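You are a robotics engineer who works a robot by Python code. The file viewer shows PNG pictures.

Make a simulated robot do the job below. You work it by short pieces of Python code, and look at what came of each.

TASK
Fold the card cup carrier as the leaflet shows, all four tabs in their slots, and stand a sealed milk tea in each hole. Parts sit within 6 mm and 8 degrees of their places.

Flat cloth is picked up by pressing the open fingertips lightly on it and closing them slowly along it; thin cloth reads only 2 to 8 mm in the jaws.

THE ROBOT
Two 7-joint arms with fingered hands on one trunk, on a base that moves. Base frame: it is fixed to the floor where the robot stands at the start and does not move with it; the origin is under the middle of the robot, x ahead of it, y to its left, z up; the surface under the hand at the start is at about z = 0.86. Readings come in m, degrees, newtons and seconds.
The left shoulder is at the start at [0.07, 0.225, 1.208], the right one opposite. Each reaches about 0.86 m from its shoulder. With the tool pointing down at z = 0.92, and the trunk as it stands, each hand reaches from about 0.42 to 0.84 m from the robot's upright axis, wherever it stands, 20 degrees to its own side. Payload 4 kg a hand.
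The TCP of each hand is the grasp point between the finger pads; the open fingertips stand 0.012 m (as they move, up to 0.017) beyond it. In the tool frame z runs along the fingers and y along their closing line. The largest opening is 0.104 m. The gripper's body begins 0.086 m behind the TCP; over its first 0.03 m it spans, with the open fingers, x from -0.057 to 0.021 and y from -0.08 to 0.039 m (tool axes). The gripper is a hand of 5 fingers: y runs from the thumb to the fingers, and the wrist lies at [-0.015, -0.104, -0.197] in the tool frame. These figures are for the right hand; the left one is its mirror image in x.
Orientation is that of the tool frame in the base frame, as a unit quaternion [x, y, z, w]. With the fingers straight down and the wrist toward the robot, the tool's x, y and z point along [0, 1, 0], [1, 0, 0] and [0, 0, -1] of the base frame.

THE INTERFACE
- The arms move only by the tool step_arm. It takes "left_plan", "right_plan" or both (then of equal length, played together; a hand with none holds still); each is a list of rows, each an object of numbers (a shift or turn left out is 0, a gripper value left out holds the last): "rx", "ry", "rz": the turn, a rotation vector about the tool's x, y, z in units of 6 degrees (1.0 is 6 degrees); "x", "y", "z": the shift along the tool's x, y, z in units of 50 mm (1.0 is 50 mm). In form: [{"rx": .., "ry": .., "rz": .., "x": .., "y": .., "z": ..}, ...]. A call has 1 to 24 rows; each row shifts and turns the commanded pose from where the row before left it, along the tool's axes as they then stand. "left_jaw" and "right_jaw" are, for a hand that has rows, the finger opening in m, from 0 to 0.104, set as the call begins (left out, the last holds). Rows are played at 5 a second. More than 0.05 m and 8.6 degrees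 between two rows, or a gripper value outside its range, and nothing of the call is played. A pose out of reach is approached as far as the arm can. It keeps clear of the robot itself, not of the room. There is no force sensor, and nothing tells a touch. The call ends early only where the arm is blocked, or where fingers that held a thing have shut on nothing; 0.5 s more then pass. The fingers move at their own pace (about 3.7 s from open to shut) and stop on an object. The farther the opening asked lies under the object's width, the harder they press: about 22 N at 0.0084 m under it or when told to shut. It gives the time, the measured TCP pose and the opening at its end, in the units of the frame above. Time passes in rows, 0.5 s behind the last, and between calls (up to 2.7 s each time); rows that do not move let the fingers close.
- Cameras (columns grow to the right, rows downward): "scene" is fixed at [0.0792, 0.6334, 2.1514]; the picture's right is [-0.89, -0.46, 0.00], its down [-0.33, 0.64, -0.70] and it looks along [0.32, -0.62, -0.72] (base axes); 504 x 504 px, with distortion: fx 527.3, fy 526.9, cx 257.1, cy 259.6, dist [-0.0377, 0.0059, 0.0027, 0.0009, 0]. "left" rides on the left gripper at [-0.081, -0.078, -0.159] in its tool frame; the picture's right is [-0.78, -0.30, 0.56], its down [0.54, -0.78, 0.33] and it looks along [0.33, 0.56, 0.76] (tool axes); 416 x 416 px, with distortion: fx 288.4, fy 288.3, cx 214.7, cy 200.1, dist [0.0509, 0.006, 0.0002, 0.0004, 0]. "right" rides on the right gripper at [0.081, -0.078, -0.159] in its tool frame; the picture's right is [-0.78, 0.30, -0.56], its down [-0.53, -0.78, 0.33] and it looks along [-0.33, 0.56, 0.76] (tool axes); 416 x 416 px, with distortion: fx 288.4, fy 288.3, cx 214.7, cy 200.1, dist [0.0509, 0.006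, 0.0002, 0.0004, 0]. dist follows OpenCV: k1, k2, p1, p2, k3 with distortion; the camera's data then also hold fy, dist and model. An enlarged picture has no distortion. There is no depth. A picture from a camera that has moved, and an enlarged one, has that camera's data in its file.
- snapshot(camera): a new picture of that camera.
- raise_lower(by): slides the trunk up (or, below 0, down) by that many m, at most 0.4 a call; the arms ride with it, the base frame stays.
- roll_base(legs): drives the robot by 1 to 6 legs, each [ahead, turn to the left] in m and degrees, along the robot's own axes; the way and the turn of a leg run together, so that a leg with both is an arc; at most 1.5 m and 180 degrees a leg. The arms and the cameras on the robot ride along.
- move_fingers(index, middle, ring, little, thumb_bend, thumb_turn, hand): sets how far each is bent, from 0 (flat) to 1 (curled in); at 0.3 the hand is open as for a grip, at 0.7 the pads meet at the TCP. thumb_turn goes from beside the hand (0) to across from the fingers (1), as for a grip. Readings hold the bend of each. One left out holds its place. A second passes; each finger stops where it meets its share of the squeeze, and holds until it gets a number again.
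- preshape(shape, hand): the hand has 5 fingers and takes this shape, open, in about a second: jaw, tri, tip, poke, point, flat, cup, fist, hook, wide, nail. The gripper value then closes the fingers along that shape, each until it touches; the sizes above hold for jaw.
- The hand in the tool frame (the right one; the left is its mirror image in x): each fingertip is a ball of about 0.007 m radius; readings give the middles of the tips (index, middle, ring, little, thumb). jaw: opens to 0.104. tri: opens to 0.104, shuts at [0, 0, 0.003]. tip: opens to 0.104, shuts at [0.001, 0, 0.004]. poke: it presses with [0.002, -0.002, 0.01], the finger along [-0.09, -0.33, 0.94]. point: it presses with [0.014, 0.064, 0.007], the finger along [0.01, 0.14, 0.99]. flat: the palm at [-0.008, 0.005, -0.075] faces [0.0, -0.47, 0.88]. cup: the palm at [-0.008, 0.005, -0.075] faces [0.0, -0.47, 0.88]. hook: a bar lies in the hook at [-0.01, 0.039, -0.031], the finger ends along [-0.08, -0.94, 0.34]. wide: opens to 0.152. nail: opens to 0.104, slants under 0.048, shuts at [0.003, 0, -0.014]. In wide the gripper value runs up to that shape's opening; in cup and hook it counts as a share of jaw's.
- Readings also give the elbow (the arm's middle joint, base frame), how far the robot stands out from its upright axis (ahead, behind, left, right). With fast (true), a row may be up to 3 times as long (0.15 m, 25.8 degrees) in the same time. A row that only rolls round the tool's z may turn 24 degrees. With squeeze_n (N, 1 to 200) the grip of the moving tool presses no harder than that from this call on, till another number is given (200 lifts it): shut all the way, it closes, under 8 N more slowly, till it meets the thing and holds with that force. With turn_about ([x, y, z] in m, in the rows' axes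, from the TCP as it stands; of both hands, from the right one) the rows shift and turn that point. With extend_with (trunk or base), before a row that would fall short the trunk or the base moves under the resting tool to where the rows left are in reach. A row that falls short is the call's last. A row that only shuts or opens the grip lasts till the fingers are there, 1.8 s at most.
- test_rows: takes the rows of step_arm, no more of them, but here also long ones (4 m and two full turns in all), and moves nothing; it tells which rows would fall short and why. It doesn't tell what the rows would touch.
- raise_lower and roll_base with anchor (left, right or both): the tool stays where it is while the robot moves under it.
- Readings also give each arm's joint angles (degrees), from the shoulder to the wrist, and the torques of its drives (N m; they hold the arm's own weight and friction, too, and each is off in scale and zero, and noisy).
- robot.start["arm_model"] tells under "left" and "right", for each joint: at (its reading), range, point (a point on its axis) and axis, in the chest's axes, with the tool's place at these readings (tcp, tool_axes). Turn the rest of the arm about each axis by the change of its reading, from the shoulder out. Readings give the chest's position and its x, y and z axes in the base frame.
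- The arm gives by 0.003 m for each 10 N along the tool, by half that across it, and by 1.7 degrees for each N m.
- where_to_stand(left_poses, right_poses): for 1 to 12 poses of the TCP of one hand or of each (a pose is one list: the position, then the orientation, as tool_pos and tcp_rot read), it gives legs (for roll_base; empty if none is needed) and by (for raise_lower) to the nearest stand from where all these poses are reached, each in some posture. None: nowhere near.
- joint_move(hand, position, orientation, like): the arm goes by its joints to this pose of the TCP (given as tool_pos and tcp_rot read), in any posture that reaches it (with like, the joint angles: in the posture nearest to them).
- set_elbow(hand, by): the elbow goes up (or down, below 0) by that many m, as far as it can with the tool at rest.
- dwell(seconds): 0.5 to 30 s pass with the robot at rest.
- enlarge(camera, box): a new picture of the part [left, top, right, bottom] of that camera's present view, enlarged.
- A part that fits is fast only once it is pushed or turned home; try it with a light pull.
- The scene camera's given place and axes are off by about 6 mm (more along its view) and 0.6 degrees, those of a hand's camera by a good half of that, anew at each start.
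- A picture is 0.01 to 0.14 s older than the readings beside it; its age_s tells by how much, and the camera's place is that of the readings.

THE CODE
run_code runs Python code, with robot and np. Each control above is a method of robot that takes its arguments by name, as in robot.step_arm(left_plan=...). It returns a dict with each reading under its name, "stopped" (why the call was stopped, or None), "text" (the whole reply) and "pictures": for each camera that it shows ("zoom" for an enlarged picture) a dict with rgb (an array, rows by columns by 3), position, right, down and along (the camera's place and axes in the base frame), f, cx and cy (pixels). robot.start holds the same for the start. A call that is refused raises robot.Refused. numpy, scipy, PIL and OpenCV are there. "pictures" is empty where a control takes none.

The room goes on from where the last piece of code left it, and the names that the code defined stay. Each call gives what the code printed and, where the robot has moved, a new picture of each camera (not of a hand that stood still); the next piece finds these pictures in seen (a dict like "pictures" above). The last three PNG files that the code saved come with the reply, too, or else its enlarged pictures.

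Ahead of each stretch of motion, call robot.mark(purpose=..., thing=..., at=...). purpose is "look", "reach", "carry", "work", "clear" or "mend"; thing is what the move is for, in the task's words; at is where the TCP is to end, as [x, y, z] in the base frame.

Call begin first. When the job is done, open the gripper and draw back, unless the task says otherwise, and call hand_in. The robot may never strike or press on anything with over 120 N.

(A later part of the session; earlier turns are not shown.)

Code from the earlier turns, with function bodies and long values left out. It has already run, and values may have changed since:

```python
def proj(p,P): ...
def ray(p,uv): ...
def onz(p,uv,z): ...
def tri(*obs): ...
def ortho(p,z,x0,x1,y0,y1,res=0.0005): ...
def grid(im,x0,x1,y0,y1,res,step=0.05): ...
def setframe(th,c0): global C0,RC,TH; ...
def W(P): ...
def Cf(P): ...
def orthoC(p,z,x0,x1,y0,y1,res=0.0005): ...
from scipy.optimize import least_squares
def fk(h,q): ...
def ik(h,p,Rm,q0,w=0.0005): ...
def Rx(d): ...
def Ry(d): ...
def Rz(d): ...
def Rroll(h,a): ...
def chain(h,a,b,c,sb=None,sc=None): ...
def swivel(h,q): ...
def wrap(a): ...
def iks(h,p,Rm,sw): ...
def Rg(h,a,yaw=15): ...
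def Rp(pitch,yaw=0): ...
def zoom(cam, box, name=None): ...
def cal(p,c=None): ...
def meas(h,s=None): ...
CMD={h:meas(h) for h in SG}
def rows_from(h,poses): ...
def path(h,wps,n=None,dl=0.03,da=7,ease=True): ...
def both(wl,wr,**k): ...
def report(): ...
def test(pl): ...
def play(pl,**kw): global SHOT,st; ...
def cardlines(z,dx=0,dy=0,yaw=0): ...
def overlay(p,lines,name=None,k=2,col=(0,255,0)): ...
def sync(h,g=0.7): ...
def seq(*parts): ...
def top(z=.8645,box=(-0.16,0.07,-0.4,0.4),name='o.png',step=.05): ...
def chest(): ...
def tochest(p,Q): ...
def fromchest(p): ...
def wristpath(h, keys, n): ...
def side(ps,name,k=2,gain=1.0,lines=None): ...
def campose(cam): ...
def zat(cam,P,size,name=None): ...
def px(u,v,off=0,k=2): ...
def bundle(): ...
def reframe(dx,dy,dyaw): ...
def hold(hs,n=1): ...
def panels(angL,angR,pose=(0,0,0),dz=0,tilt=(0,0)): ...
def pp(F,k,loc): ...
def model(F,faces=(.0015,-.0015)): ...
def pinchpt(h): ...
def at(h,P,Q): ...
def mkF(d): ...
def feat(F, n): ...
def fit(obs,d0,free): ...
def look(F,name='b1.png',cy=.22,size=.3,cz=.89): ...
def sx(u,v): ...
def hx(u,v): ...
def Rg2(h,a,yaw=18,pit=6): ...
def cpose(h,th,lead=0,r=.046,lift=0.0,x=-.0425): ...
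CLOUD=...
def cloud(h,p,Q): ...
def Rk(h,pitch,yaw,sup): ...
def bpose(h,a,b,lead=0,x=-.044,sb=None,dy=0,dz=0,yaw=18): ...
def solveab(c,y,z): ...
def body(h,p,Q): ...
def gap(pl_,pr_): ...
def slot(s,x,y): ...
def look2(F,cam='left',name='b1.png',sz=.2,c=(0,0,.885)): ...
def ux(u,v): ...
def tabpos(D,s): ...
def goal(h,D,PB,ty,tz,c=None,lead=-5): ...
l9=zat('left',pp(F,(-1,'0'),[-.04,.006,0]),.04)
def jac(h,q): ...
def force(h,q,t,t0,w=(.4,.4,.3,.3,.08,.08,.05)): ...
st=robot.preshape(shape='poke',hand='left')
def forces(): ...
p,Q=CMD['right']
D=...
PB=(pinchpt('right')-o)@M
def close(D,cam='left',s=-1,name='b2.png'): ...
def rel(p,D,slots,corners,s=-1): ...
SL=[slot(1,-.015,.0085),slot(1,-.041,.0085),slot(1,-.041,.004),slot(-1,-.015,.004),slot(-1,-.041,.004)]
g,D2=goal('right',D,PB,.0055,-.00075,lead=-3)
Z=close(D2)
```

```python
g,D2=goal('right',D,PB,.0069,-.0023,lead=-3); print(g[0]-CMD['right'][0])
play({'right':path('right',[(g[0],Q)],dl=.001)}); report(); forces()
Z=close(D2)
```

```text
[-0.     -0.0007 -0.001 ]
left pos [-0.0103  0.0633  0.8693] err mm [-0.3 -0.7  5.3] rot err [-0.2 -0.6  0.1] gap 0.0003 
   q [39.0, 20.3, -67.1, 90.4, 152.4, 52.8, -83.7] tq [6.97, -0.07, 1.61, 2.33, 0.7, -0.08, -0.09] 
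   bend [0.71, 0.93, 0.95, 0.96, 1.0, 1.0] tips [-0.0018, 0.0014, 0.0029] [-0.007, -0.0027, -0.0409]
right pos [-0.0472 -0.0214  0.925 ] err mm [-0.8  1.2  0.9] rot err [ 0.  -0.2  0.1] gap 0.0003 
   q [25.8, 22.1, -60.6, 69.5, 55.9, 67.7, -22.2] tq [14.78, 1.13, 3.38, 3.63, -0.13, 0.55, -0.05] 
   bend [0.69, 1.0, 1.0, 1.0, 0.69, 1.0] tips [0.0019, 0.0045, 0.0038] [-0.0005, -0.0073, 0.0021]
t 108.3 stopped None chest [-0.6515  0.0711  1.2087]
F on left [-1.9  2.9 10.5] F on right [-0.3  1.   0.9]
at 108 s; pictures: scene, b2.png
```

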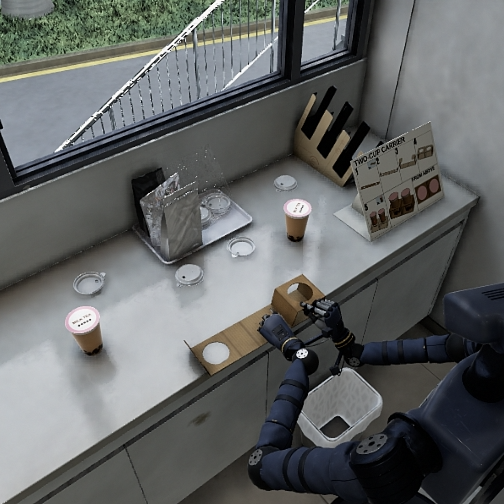

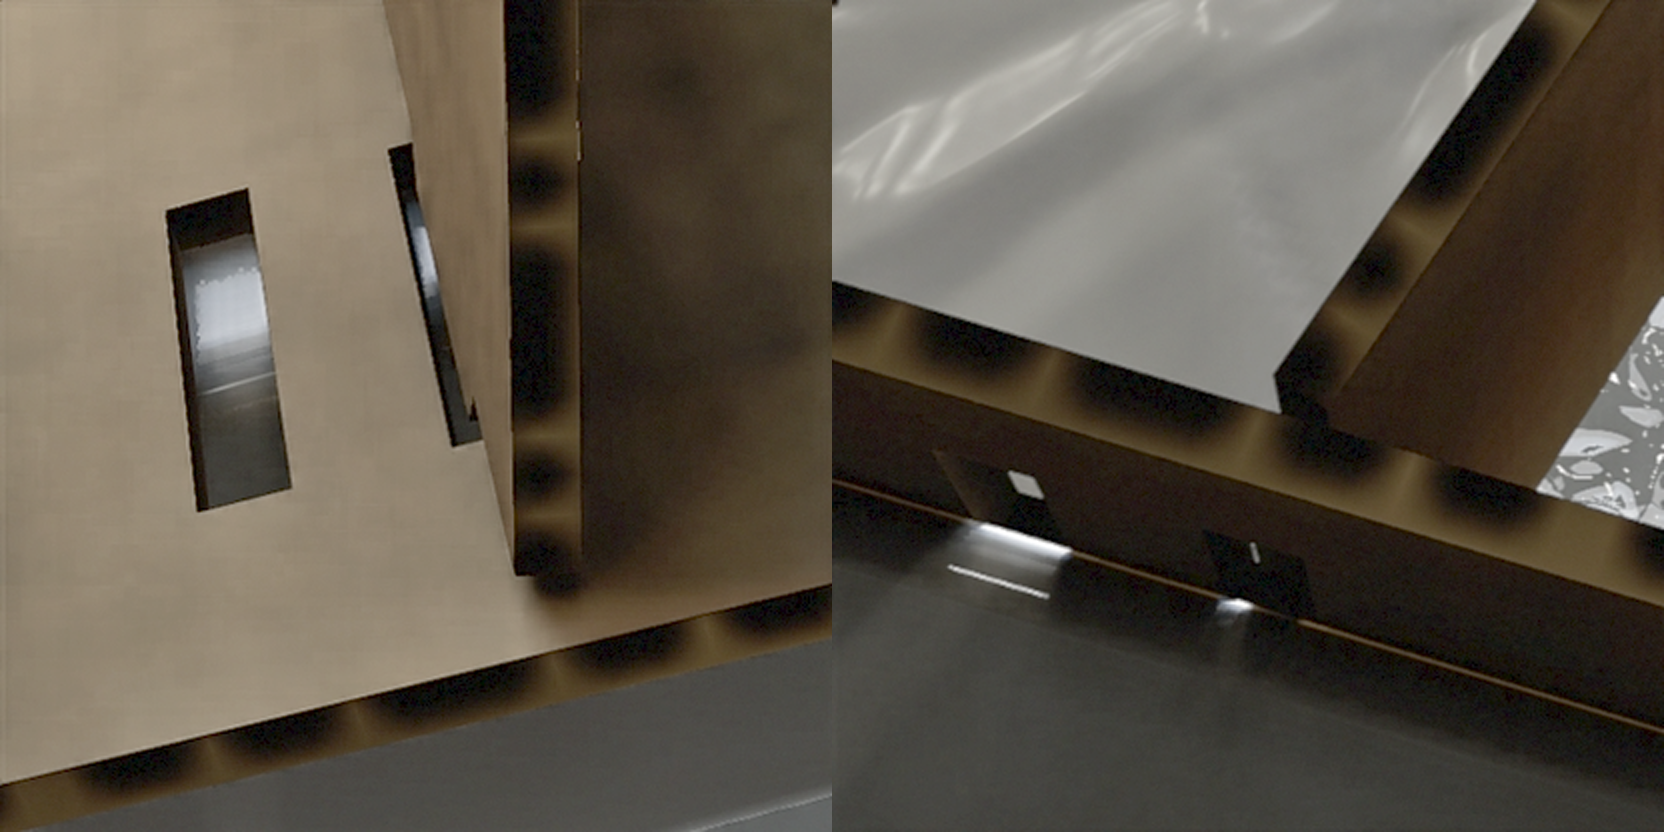

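```python
c_=rel(Z[0],D,list(zip(SL,[hx(*u) for u in [(165,211),(197,512),(292,488),(387,150),(452,447)]])),[hx(515,574),hx(582,574),hx(503,0)])
p,Q=CMD['right']; PS=p.copy()
play({'right':path('right',[(p+[0.0003,.006,.0012],Q)],dl=.0015)}); report(); forces()
Z=close(D2); V=look2(mkF(D2),sz=.13,c=(-.01,-.005,.88))
```

```text
base [ 0.004   0.0276 -2.9587 -0.0004] res 1.3 corners (y,z) mm [[5.7, 3.32], [8.47, 2.42], [13.04, 31.67]]
left pos [-0.01    0.0633  0.8694] err mm [-0.  -0.7  5.4] rot err [-0.1 -0.5  0.3] gap 0.0003 
   q [39.0, 20.3, -67.0, 90.4, 152.5, 52.8, -83.8] tq [6.86, -0.3, 1.2, 3.25, 0.71, -0.26, -0.08] 
   bend [0.71, 0.93, 0.95, 0.96, 1.0, 1.0] tips [-0.0018, 0.0014, 0.0029] [-0.007, -0.0027, -0.0409]
right pos [-0.0465 -0.0189  0.9244] err mm [-0.5 -2.3 -0.9] rot err [-0.  -0.1 -0. ] gap 0.0003 
   q [25.8, 21.5, -60.4, 69.2, 55.9, 67.5, -22.6] tq [16.9, -1.77, 2.19, 4.78, -0.81, -0.23, 0.2] 
   bend [0.69, 1.0, 1.0, 1.0, 0.69, 1.0] tips [0.0019, 0.0045, 0.0038] [0.0, -0.0089, 0.0014]
t 109.8 stopped None chest [-0.6532  0.0689  1.2082]
F on left [0.9 2.7 9.2] F on right [-3.8 -5.4 -0.5]
at 110 s; pictures: scene, b2.png, b1.png
```

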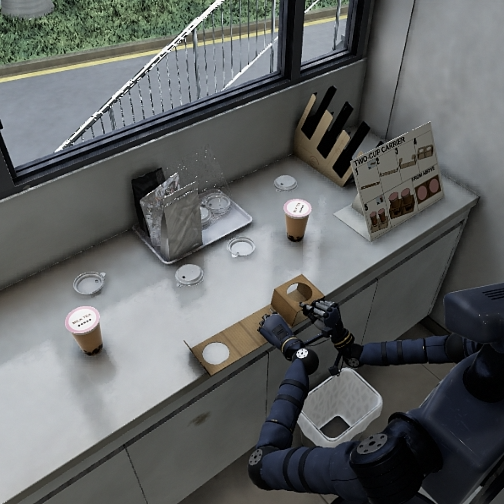

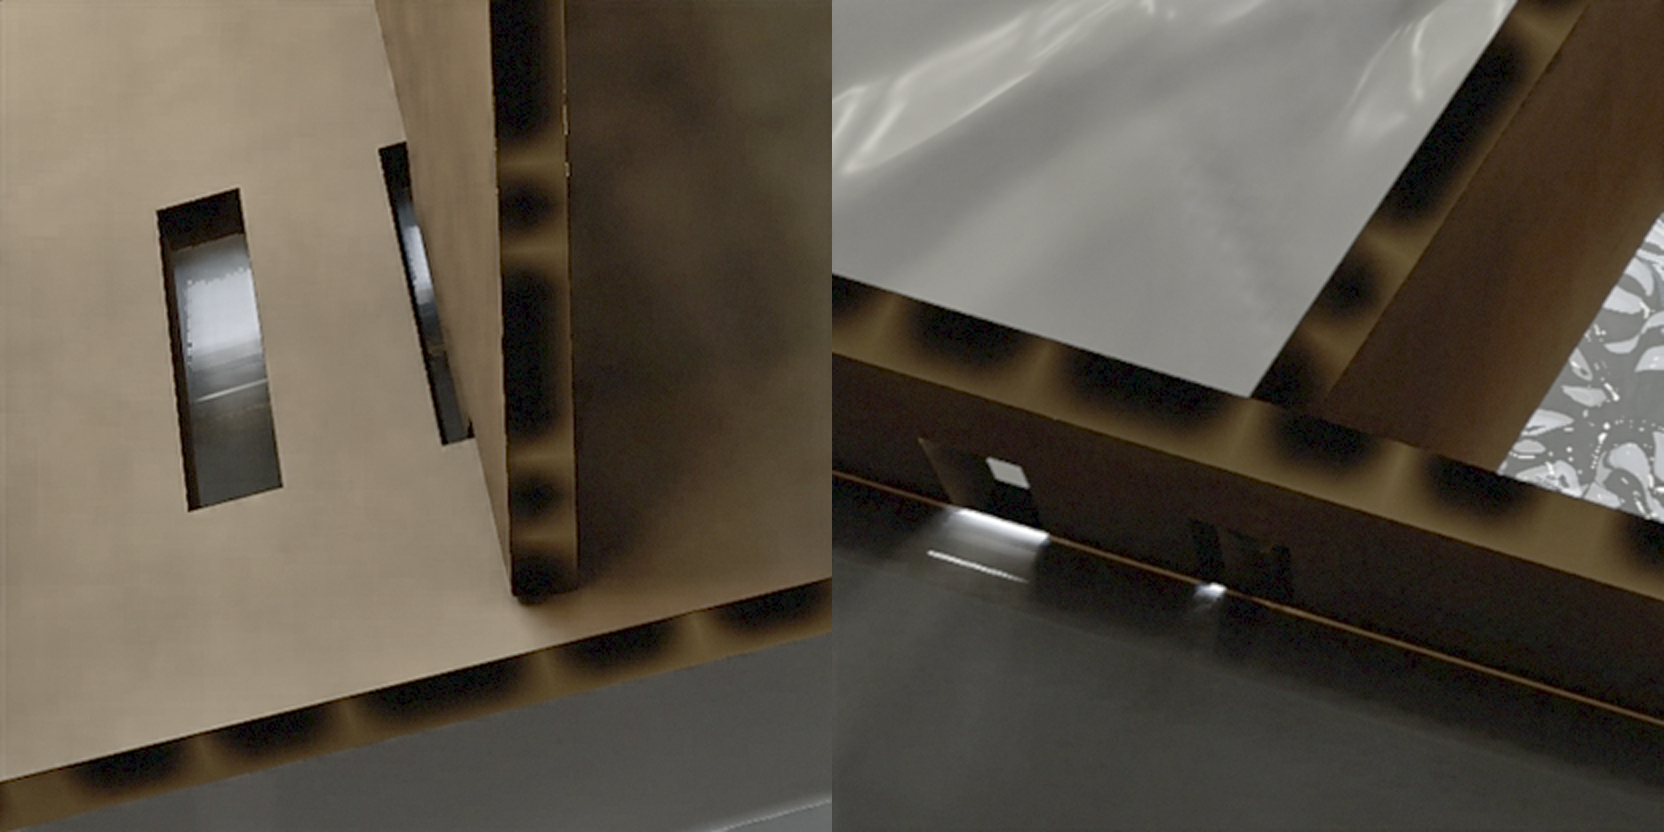

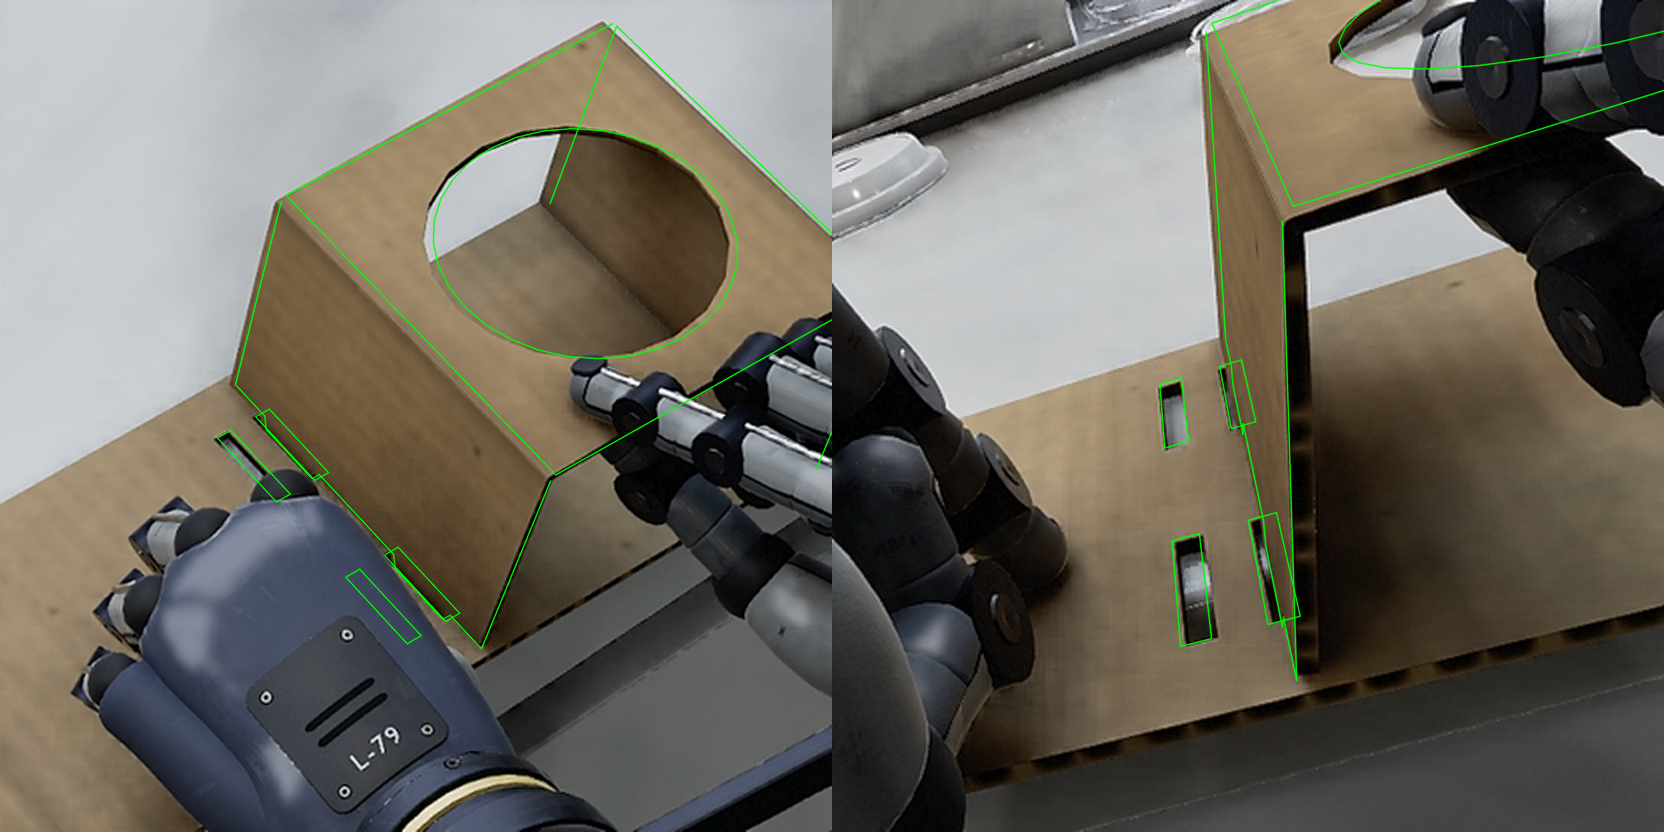

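```python
c_=rel(Z[0],D,list(zip(SL,[hx(*u) for u in [(156,211),(188,512),(283,487),(378,149),(442,446)]])),[hx(512,595),hx(578,592),hx(490,0)])
a,b=V
D=fit([(a,slot(1,.041,.0085),ux(214,440)),(a,'RCFo',ux(230,384)),(a,'RCNo',ux(479,646)),(a,'RBFo',ux(276,201)),(a,'RBNo',ux(548,478)),(a,'RAFo',ux(604,22)),(a,'R0Fi',ux(540,202)),
 (b,slot(1,.041,.0085),ux(1158,386)),(b,slot(1,-.041,.0085),ux(1183,645)),(b,'RCFo',ux(1219,337)),(b,'RCNo',ux(1297,674)),(b,'RBNo',ux(1283,220))],D,['aR','bR','cR','x','y','yaw'])
CLOUD=np.vstack([CLOUD,[[.003,.006,-.014,.0085],[.006,.018,-.03,.009],[.012,.03,-.07,.01]]]); CLOUD[7]=[.016,-.02,-.036,.0095]
o,M=mkF(D)[(1,'0')]
gsq=goal('right',D,PB,.0063,-.0018,90,-3)[0]
TIP=np.array([-.002,.001,.003])
for pitch,yaw,sup in [(50,-27,28),(50,-35,28),(50,-40,15),(52,-45,25),(50,-40,0),(55,-35,0),(50,-30,0),(50,-20,-10),(55,-15,-15),(50,-50,40)]:
    Q_=Rk('left',pitch,yaw,sup); p_=o+M@[-.018,.002,.008]-Q_@TIP
    c=(cloud('left',p_,Q_)-o)@M; near=(c[:,0]+CLOUD[:,3]>-.057)&(c[:,2]-CLOUD[:,3]<.07)
    print(pitch,yaw,sup,'floor',(c[:,2]-CLOUD[:,3]-.0015).min().round(3),'wall',(c[near,1]-CLOUD[near,3]+.0048).min().round(4),'hand',gap((p_,Q_),gsq),*[iks('left',*tochest(p_,Q_),sw)[0][4:].round(0) for sw in (35,55)])
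```

```text
base [ 0.0043  0.0282 -2.7869 -0.0002] res 1.3 corners (y,z) mm [[5.65, 2.02], [8.43, 1.29], [12.98, 31.64]]
{'aL': 0.0, 'bL': 0.0, 'cL': 74.4, 'aR': 74.5, 'bR': 105.0, 'cR': 77.0, 'x': 0.003, 'y': 0.0282, 'yaw': -3.0, 'dz': 0.0014, 'tx': 0.0, 'ty': 0.0}
res [ 0.4 -1.4  0.2  1.7  0.4  1.3 -0.4 -0.9  0.5 -0.8  2.9 -2.8 -2.1 -1.2 -0.7 -0.9 -0.1 -0.6  0.6  2.8  0.1  3.4 -1.9 -3.6]
50 -27 28 floor 0.014 wall -0.0091 hand (np.float64(0.022), (np.int64(7), np.int64(7))) [149.  49. -98.] [154.  56. -82.]
50 -35 28 floor 0.014 wall -0.0034 hand (np.float64(0.026), (np.int64(7), np.int64(7))) [ 158.   40. -108.] [157.  45. -88.]
50 -40 15 floor 0.012 wall 0.0028 hand (np.float64(0.028), (np.int64(13), np.int64(18))) [-180.   25. -140.] [ 165.   27. -107.]
52 -45 25 floor 0.014 wall 0.0036 hand (np.float64(0.031), (np.int64(13), np.int64(18))) [-178.   30. -135.] [ 172.   31. -107.]
50 -40 0 floor 0.011 wall -0.0005 hand (np.float64(0.024), (np.int64(13), np.int64(18))) [-148.   20.  178.] [-174.   16. -139.]
55 -35 0 floor 0.015 wall -0.0029 hand (np.float64(0.021), (np.int64(14), np.int64(18))) [-164.   29. -165.] [-176.   27. -135.]
50 -30 0 floor 0.011 wall -0.002 hand (np.float64(0.021), (np.int64(14), np.int64(18))) [ 175.   26. -145.] [ 162.   29. -114.]
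50 -20 -10 floor 0.011 wall -0.0062 hand (np.float64(0.013), (np.int64(14), np.int64(18))) [ 166.   30. -142.] [ 158.   35. -116.]
55 -15 -15 floor 0.015 wall -0.009 hand (np.float64(0.008), (np.int64(14), np.int64(18))) [ 172.   38. -149.] [ 169.   41. -126.]
50 -50 40 floor 0.014 wall 0.0031 hand (np.float64(0.031), (np.int64(7), np.int64(18))) [ 176.   33. -119.] [169.  35. -93.]
at 110 s; pictures: none, as the robot has not moved
```

```python
print(swivel('left',np.array(st['left_joint angles'])))
res=[]
for pitch in (40,43,46):
  for yaw in (-36,-40,-44,-48):
    for sup in (15,25,35,45):
        Q_=Rk('left',pitch,yaw,sup); p_=o+M@[-.018,.002,.008]-Q_@TIP
        c=(cloud('left',p_,Q_)-o)@M; near=(c[:,0]+CLOUD[:,3]>-.057)&(c[:,2]-CLOUD[:,3]<.07)
        fl=(c[:,2]-CLOUD[:,3]-.0015).min(); wl=(c[near,1]-CLOUD[near,3]+.0048).min()
        if fl>.003 and wl>.001: print(pitch,yaw,sup,round(fl,3),round(wl,4),gap((p_,Q_),gsq)[0],*[iks('left',*tochest(p_,Q_),sw)[0][4:].round(0) for sw in (40,55)])
```

```text
53.8488168060004
40 -44 35 0.005 0.003 0.032 [144.  26. -85.] [140.  33. -68.]
40 -48 35 0.005 0.006 0.034 [151.  21. -91.] [141.  27. -70.]
40 -48 45 0.004 0.0032 0.032 [151.  30. -83.] [147.  35. -66.]
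43 -36 15 0.004 0.0031 0.029 [ 147.   23. -103.] [140.  29. -84.]
43 -40 15 0.004 0.004 0.03 [ 156.   17. -112.] [141.  23. -85.]
43 -40 25 0.006 0.0026 0.031 [149.  26. -98.] [143.  32. -79.]
43 -44 15 0.004 0.0044 0.03 [ 172.   12. -128.] [144.  16. -88.]
43 -44 25 0.006 0.0051 0.033 [ 157.   20. -105.] [145.  25. -81.]
43 -44 35 0.009 0.0024 0.031 [153.  29. -93.] [148.  34. -76.]
43 -48 15 0.004 0.0049 0.031 [-157.    9. -159.] [148.  10. -93.]
43 -48 25 0.006 0.0056 0.034 [ 170.   15. -118.] [148.  19. -85.]
43 -48 35 0.009 0.0053 0.034 [ 160.   24. -101.] [151.  28. -79.]
43 -48 45 0.007 0.0023 0.031 [157.  33. -90.] [154.  37. -73.]
46 -36 15 0.007 0.0027 0.028 [ 157.   25. -113.] [149.  30. -92.]
46 -40 15 0.007 0.0035 0.029 [ 166.   20. -122.] [153.  24. -96.]
46 -40 25 0.009 0.002 0.031 [ 157.   28. -106.] [151.  33. -87.]
46 -44 15 0.007 0.0039 0.029 [-179.   16. -138.] [ 158.   18. -102.]
46 -44 25 0.009 0.0046 0.032 [ 166.   23. -114.] [155.  27. -91.]
46 -44 35 0.012 0.0016 0.03 [ 159.   32. -100.] [155.  36. -82.]
46 -48 15 0.007 0.0043 0.03 [-156.   13. -160.] [ 169.   12. -113.]
46 -48 25 0.009 0.005 0.033 [ 178.   19. -127.] [160.  21. -96.]
46 -48 35 0.012 0.0045 0.033 [ 167.   27. -108.] [159.  30. -87.]
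46 -48 45 0.01 0.0015 0.03 [163.  36. -96.] [160.  39. -79.]
at 110 s; pictures: none, as the robot has not moved
```

```python
D['dz']=0; o,M=mkF(D)[(1,'0')]
QH=Rk('left',42,-44,32); ph=o+M@[-.018,.0045,.0125]-QH@TIP
PN=PS+[0,.0012,-.0008]; QRr=Q
robot.mark(purpose='mend',thing='floor panel beside the right slots',at=list(W(ph)))
p,Q0=CMD['left']
pl={'left':path('left',[(p+[0,0,.012],Q0),(ph+[0,.002,.003],QH),(ph,QH)],dl=.006,da=3.5)}
n=len(pl['left']); pl['right']=path('right',[(PN,QRr)],n=2)+[(PN,QRr)]*(n-2)
play(pl); report(); TL0=np.array(st['left_joint torques']); Y0=D['y']
V=look2(mkF(D),sz=.13,c=(-.01,-.005,.88)); Z=[zat('left',o+M@[-.03,.002,.005],.05),zat('right',o+M@[-.03,.002,.02],.09)]; side(Z,'b2.png',gain=1.9)
```

```text
left pos [-0.0164  0.036   0.8732] err mm [ 0.1 -0.9 -1.8] rot err [ 0.1 -0.1 -0.3] gap 0.0003 
   q [37.4, 23.0, -65.6, 88.0, 145.0, 31.8, -75.2] tq [10.65, 0.6, 4.65, 5.07, -0.85, -0.14, 0.01] 
   bend [0.71, 0.93, 0.95, 0.96, 1.0, 1.0] tips [-0.0018, 0.0014, 0.0029] [-0.007, -0.0027, -0.0409]
right pos [-0.0456 -0.0201  0.9236] err mm [0.8 1.4 0.3] rot err [ 0.  -0.1  0.1] gap 0.0003 
   q [25.7, 21.9, -60.4, 69.3, 55.7, 67.7, -22.1] tq [13.34, 1.42, 2.66, 3.12, -0.13, 0.29, 0.0] 
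   bend [0.69, 1.0, 1.0, 1.0, 0.69, 1.0] tips [0.0019, 0.0045, 0.0038] [0.0003, -0.0072, 0.0023]
t 112.0 stopped None chest [-0.6513  0.0705  1.2085]
at 112 s; pictures: scene, left, b1.png, b2.png
```

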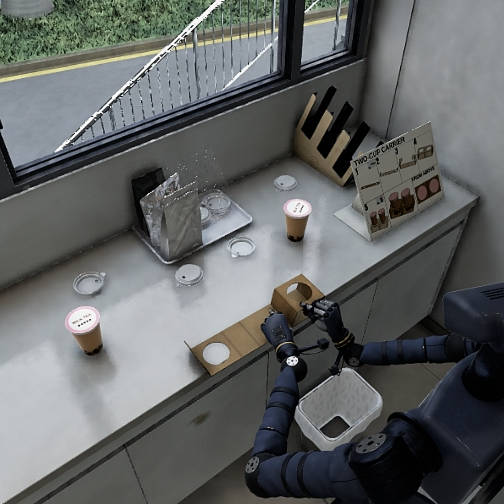

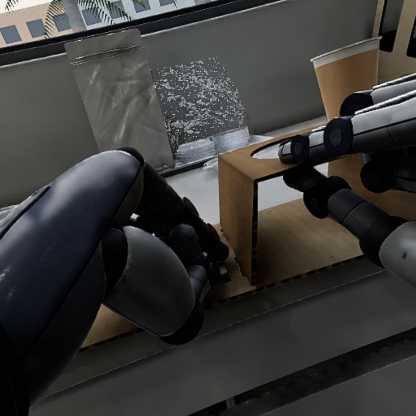

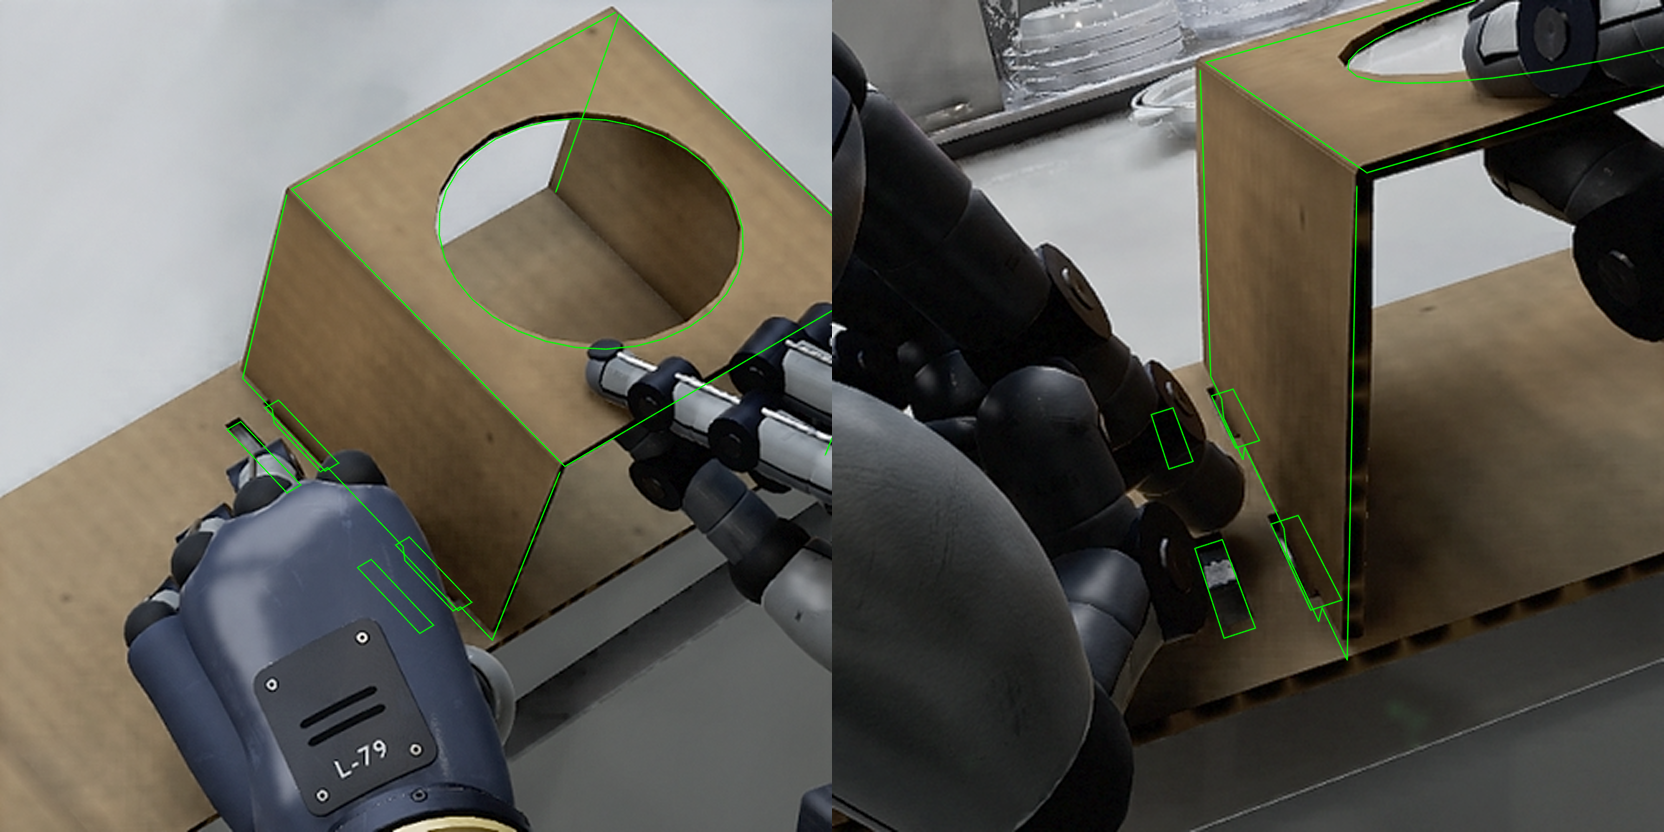

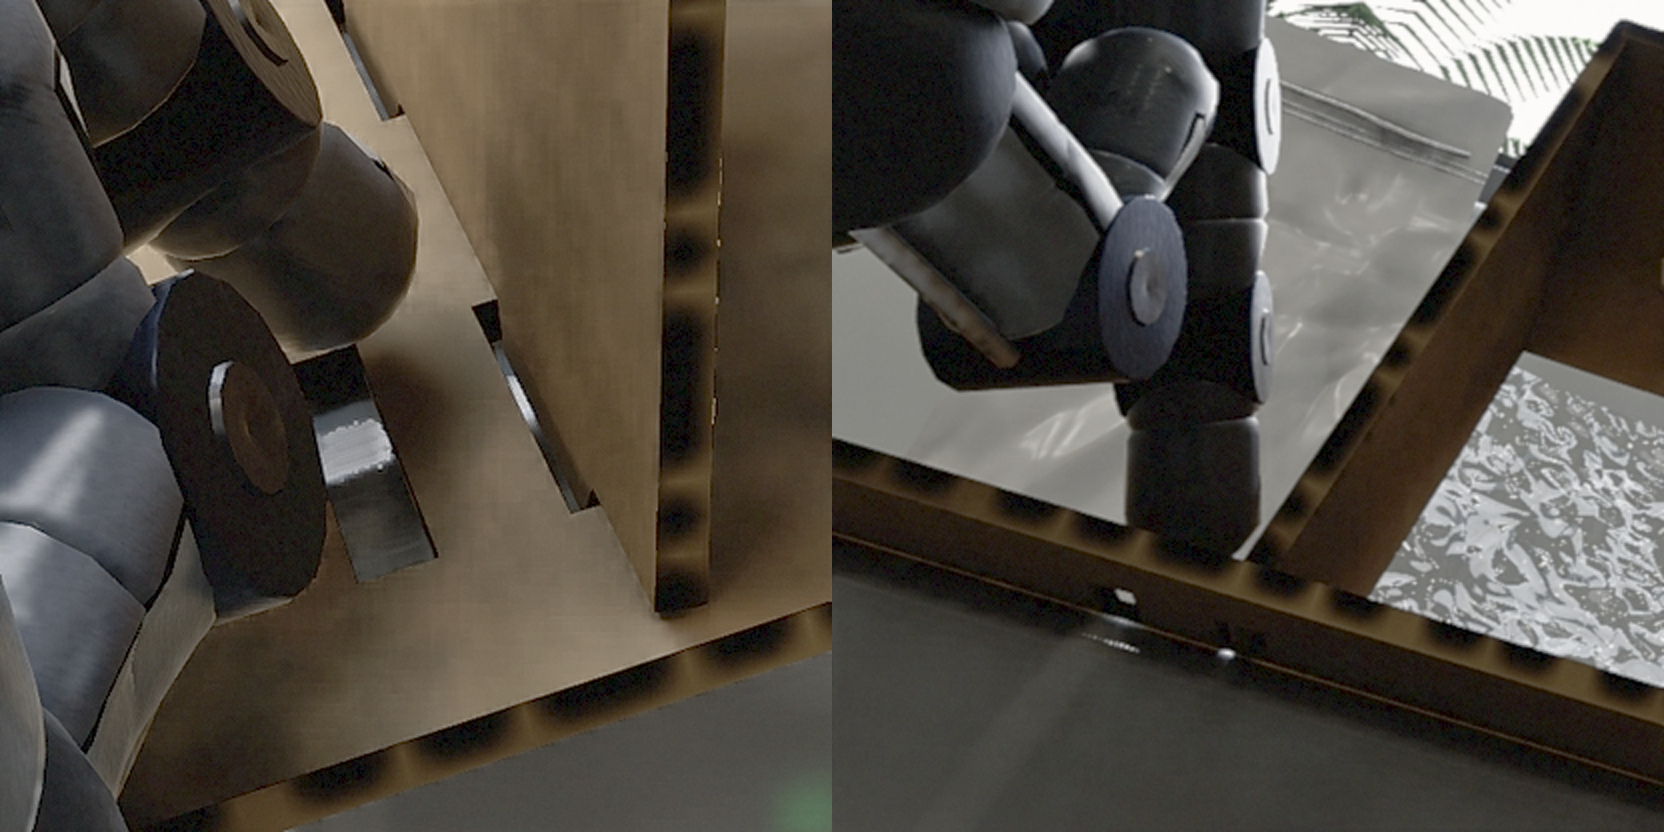

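```python
def basefit(p,D,slots):
    def f(x):
        F=mkF(dict(D,x=x[0],y=x[1],yaw=x[2],dz=x[3]))
        return np.r_[np.concatenate([proj(cal(p),W(feat(F,n)))-uv for n,uv in slots]),x[3]/.0005]
    r=least_squares(f,[D['x'],D['y'],D['yaw'],0],x_scale=[.001,.001,1,.001]); x=r.x; print(x,np.abs(r.fun).max())
    return dict(D,x=x[0],y=x[1],yaw=x[2],dz=x[3])
d=basefit(Z[0],D,[(slot(1,-.041,.0085),hx(359,585)),(slot(1,-.041,.004),hx(439,557)),(slot(-1,-.015,.004),hx(472,307)),(slot(-1,-.041,.004),hx(569,513)),(slot(-1,.015,.004),hx(382,121))])
def ballpos(p,d,uv,h='left'):
    q=cal(p); pm,Qm=meas(h); rng=np.linalg.norm(W(pm+Qm@TIP)-q['position']); o,M=mkF(d)[(1,'0')]
    return (Cf(q['position']+rng*ray(q,uv))-o)@M,(pm+Qm@TIP-o)@M,rng/p['f']/2
print(ballpos(Z[0],d,hx(311,243)))
```

```text
[ 0.0045  0.0282 -2.5665  0.0006] 1.6542276692290159
(array([-0.0188,  0.0049,  0.0112]), array([-0.0194,  0.0036,  0.0101]), np.float64(6.291169037452692e-05))
at 112 s; pictures: none, as the robot has not moved
```

```python
ph=ph+[0.0008,-.0022,0]; ph[2]=0.8635
play({'left':path('left',[(np.r_[ph[:2],.8725],QH),(ph,QH)],dl=.003)})
Z0=zat('left',o+M@[-.03,.002,.005],.05)
robot.mark(purpose='mend',thing='right tabs of the card cup carrier',at=list(W(PN+[0,-.007,.009])))
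play({'right':path('right',[(PN+[0,-.0025,.0075],QRr),(PN+[0,-.007,.009],QRr)],dl=.0025)}); report(); forces()
Z=[Z0,zat('left',o+M@[-.03,.002,.005],.05)]; side(Z,'b2.png',gain=1.9)
V=look2(mkF(D),sz=.13,c=(-.01,-.005,.88))
```

```text
left pos [-0.0155  0.0347  0.868 ] err mm [0.1 0.  4.5] rot err [ 0.  -0.3 -0.1] gap 0.0003 
   q [36.6, 22.1, -65.0, 86.6, 142.7, 30.8, -74.0] tq [7.48, 2.93, 2.36, 2.7, -0.01, 0.24, -0.16] 
   bend [0.71, 0.93, 0.95, 0.96, 1.0, 1.0] tips [-0.0024, 0.0008, 0.0033] [-0.007, -0.0027, -0.0409]
right pos [-0.0464 -0.0276  0.9333] err mm [0.  0.9 1. ] rot err [-0.1  0.  -0. ] gap 0.0003 
   q [25.5, 23.4, -59.6, 71.8, 56.2, 66.4, -22.5] tq [15.23, 0.59, 3.16, 4.0, -0.43, 0.78, 0.04] 
   bend [0.69, 1.0, 1.0, 1.0, 0.69, 1.0] tips [0.0019, 0.0045, 0.0038] [0.0014, -0.0083, 0.0028]
t 115.7 stopped None chest [-0.6505  0.0696  1.2084]
F on left [ 0.8 -1.3  6.5] F on right [ 1.   0.4 -0.2]
at 116 s; pictures: scene, right, left, b2.png, b1.png
```

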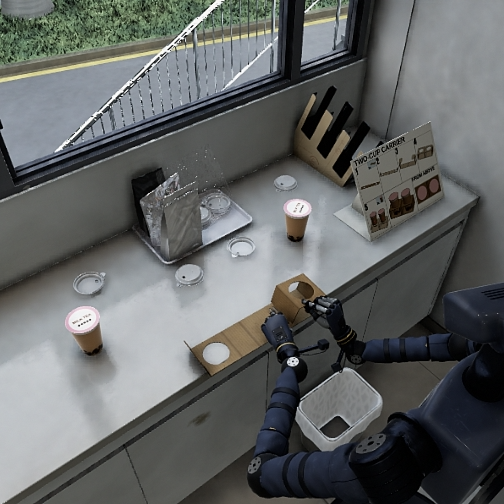

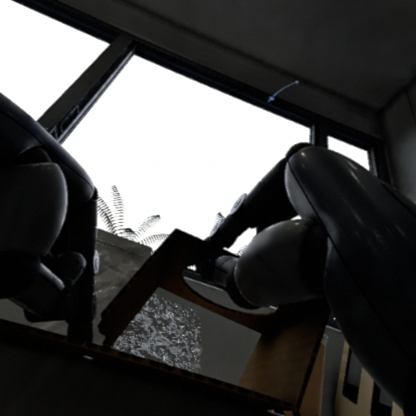

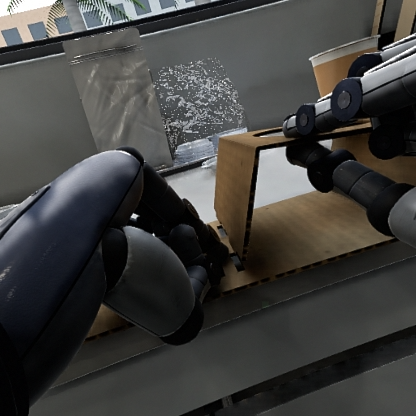

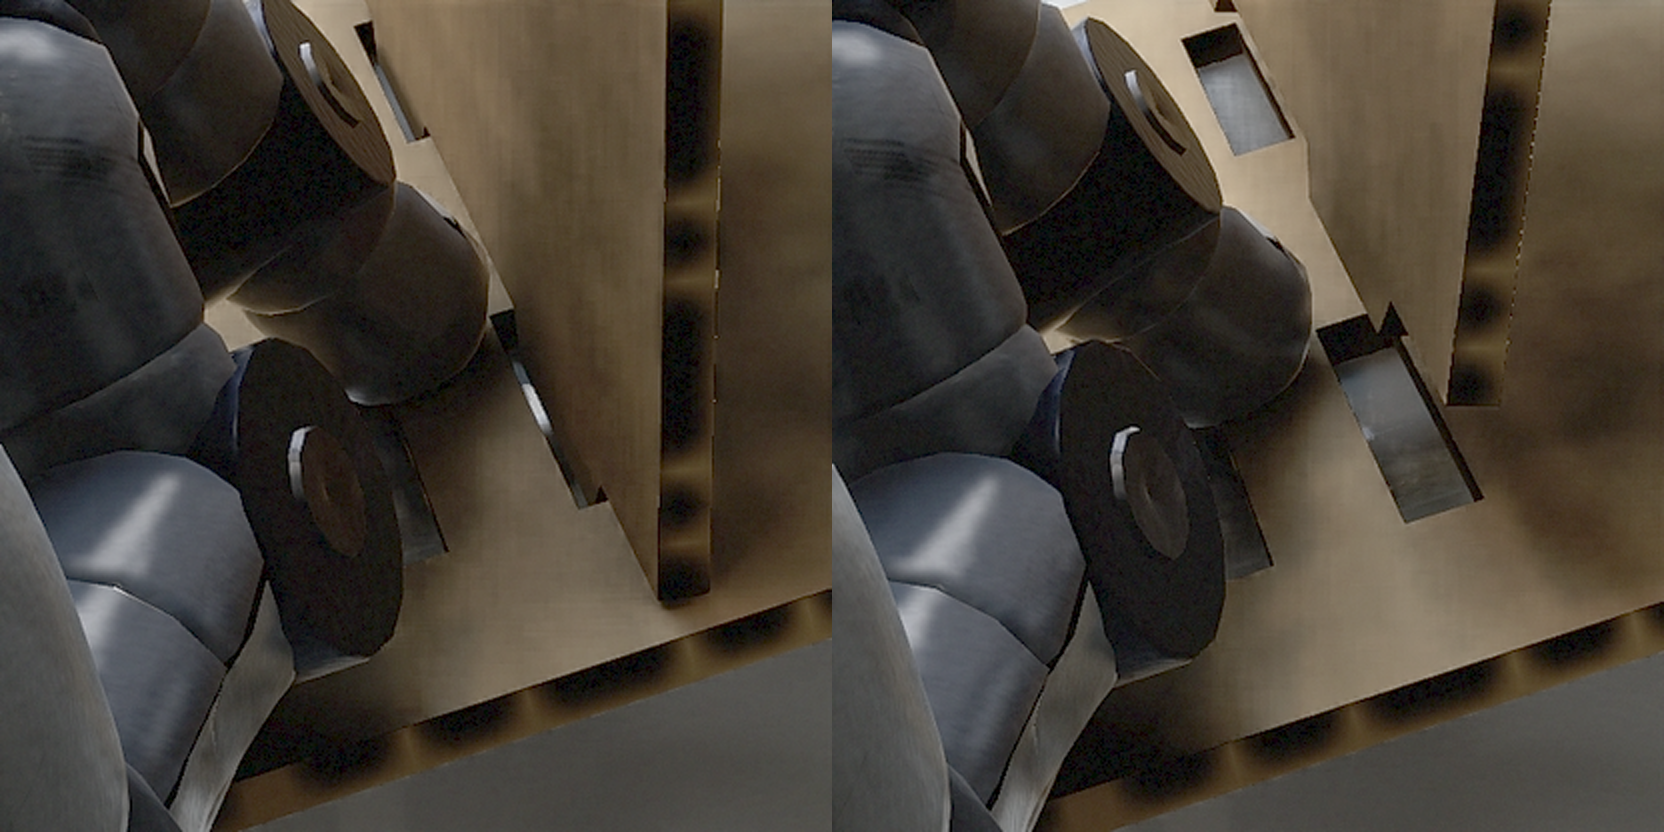

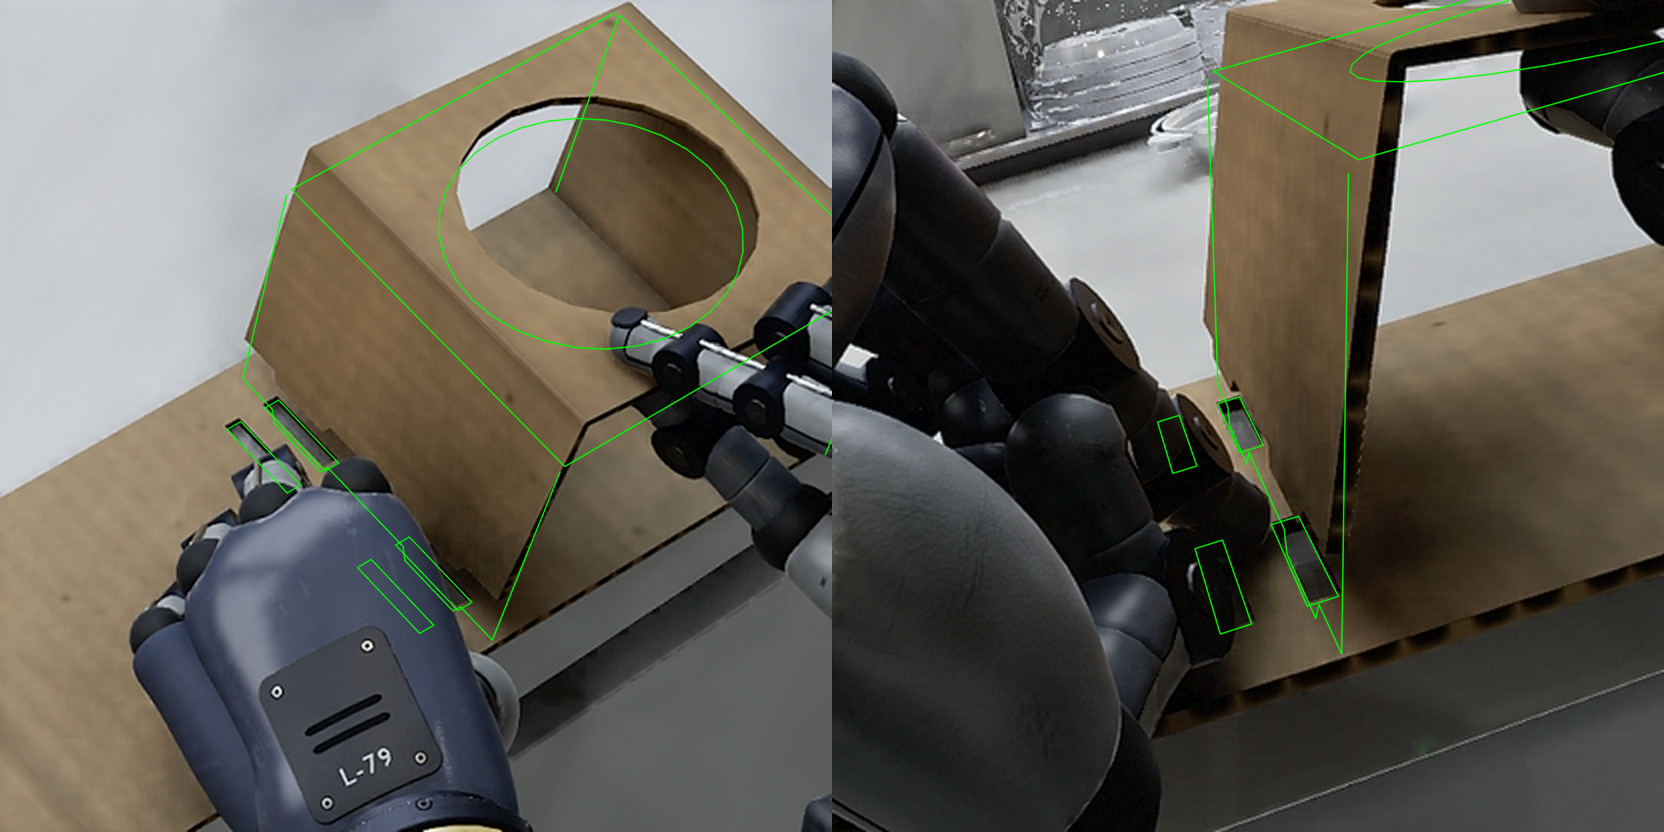

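```python
sl=[(slot(1,-.041,.004),hx(1274,567)),(slot(-1,-.015,.004),hx(1315,329)),(slot(-1,-.041,.004),hx(1405,523)),(slot(-1,-.041,.0085),hx(1484,499)),(slot(-1,.015,.004),hx(1234,156)),(slot(-1,.041,.004),hx(1181,40))]
d=basefit(Z[1],D,sl); print(ballpos(Z[1],d,hx(1204,321))); rel(Z[1],D,sl,[hx(1447,405),hx(1499,405),hx(1496,0)])
a,b=V
D=fit([(a,slot(1,.041,.0085),ux(225,427)),(a,'RCFo',ux(245,338)),(a,'RCNo',ux(494,599)),(a,'RBFo',ux(311,147)),(a,'RBNo',ux(583,424)),(a,'RAFo',ux(628,2)),(a,'R0Fi',ux(550,188)),
 (b,slot(-1,.041,.004),ux(1217,401)),(b,slot(-1,-.041,.004),ux(1310,604)),(b,'RCFo',ux(1203,320)),(b,'RCNo',ux(1326,553)),(b,'RBNo',ux(1390,55))],D,['aR','bR','cR','x','y','yaw'])
F=mkF(D); o_,M_=F[(-1,'B')]; PB=(pinchpt('right')-o_)@M_; print(PB,tabpos(D,-1))
gs=[goal('right',D,PB,ty,tz,c,-3) for ty,tz,c in [(.0075,.007,77.5),(.0063,.0062,81),(.0063,.0058,86),(.0063,.0055,90)]]; D2=gs[-1][1]
print([(g[0]-CMD['right'][0]).round(4) for g,_ in gs],D2['aR'],D2['bR'])
robot.mark(purpose='work',thing='right tabs into their slots',at=list(W(goal('right',D,PB,.0063,-.0018,90)[0][0])))
play({'right':path('right',[(g[0],QRr) for g,_ in gs],dl=.0025)}); report(); forces()
V=look2(mkF(D2),sz=.13,c=(-.01,-.005,.88)); Z=[zat('left',o+M@[-.03,.002,.005],.05),zat('right',o+M@[-.03,-.005,.03],.1)]; side(Z,'b2.png',gain=1.9)
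```

```text
[ 0.0038  0.0279 -2.4918 -0.0002] 1.0732590743294281
(array([-0.0177,  0.003 ,  0.0058]), array([-0.0178,  0.0028,  0.0057]), np.float64(6.46093891883172e-05))
base [ 0.0039  0.0279 -2.4903 -0.0002] res 1.1 corners (y,z) mm [[6.54, 14.59], [9.18, 13.66], [14.23, 35.46]]
{'aL': 0.0, 'bL': 0.0, 'cL': 74.4, 'aR': 68.7, 'bR': 104.0, 'cR': 77.9, 'x': 0.0043, 'y': 0.0276, 'yaw': -2.8, 'dz': 0.0, 'tx': 0.0, 'ty': 0.0}
res [-0.2 -1.1 -0.8  2.3  0.7  2.1 -1.7 -0.2  0.7 -1.1  3.9 -1.1 -2.7 -0.8  0.5 -0.4 -0.5 -2.2  1.2  2.4 -0.3  2.4 -0.9 -4.2]
[-0.0455  0.0816  0.0023] [0.     0.0067 0.01  ]
[array([ 0.    , -0.0001, -0.0023]), array([ 0.0003,  0.0057, -0.0013]), array([ 0.0006,  0.0117, -0.0003]), array([0.0008, 0.0165, 0.0001])] 84.2030140114804 91.10075145504344
left pos [-0.0158  0.0348  0.868 ] err mm [-0.1  0.   4.5] rot err [ 0.1 -0.4 -0. ] gap 0.0003 
   q [36.6, 22.1, -65.0, 86.7, 142.7, 30.8, -74.0] tq [7.76, 2.3, 2.28, 2.16, 0.09, 0.13, -0.13] 
   bend [0.71, 0.93, 0.95, 0.96, 1.0, 1.0] tips [-0.0024, 0.0008, 0.0033] [-0.007, -0.0027, -0.0409]
right pos [-0.0461 -0.0118  0.9337] err mm [-0.6  0.1  1.4] rot err [-0.1 -0.1 -0.1] gap 0.0003 
   q [26.3, 21.8, -61.1, 71.2, 57.2, 66.6, -24.4] tq [14.71, 0.33, 2.81, 4.82, -0.61, 0.61, 0.07] 
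   bend [0.69, 1.0, 1.0, 1.0, 0.69, 1.0] tips [0.0019, 0.0045, 0.0038] [0.0014, -0.0083, 0.0028]
t 118.1 stopped None chest [-0.6505  0.0695  1.2084]
F on left [-2.6  1.5  8.2] F on right [ 1.4 -0.7 -0.1]
at 118 s; pictures: scene, right, b1.png, b2.png
```

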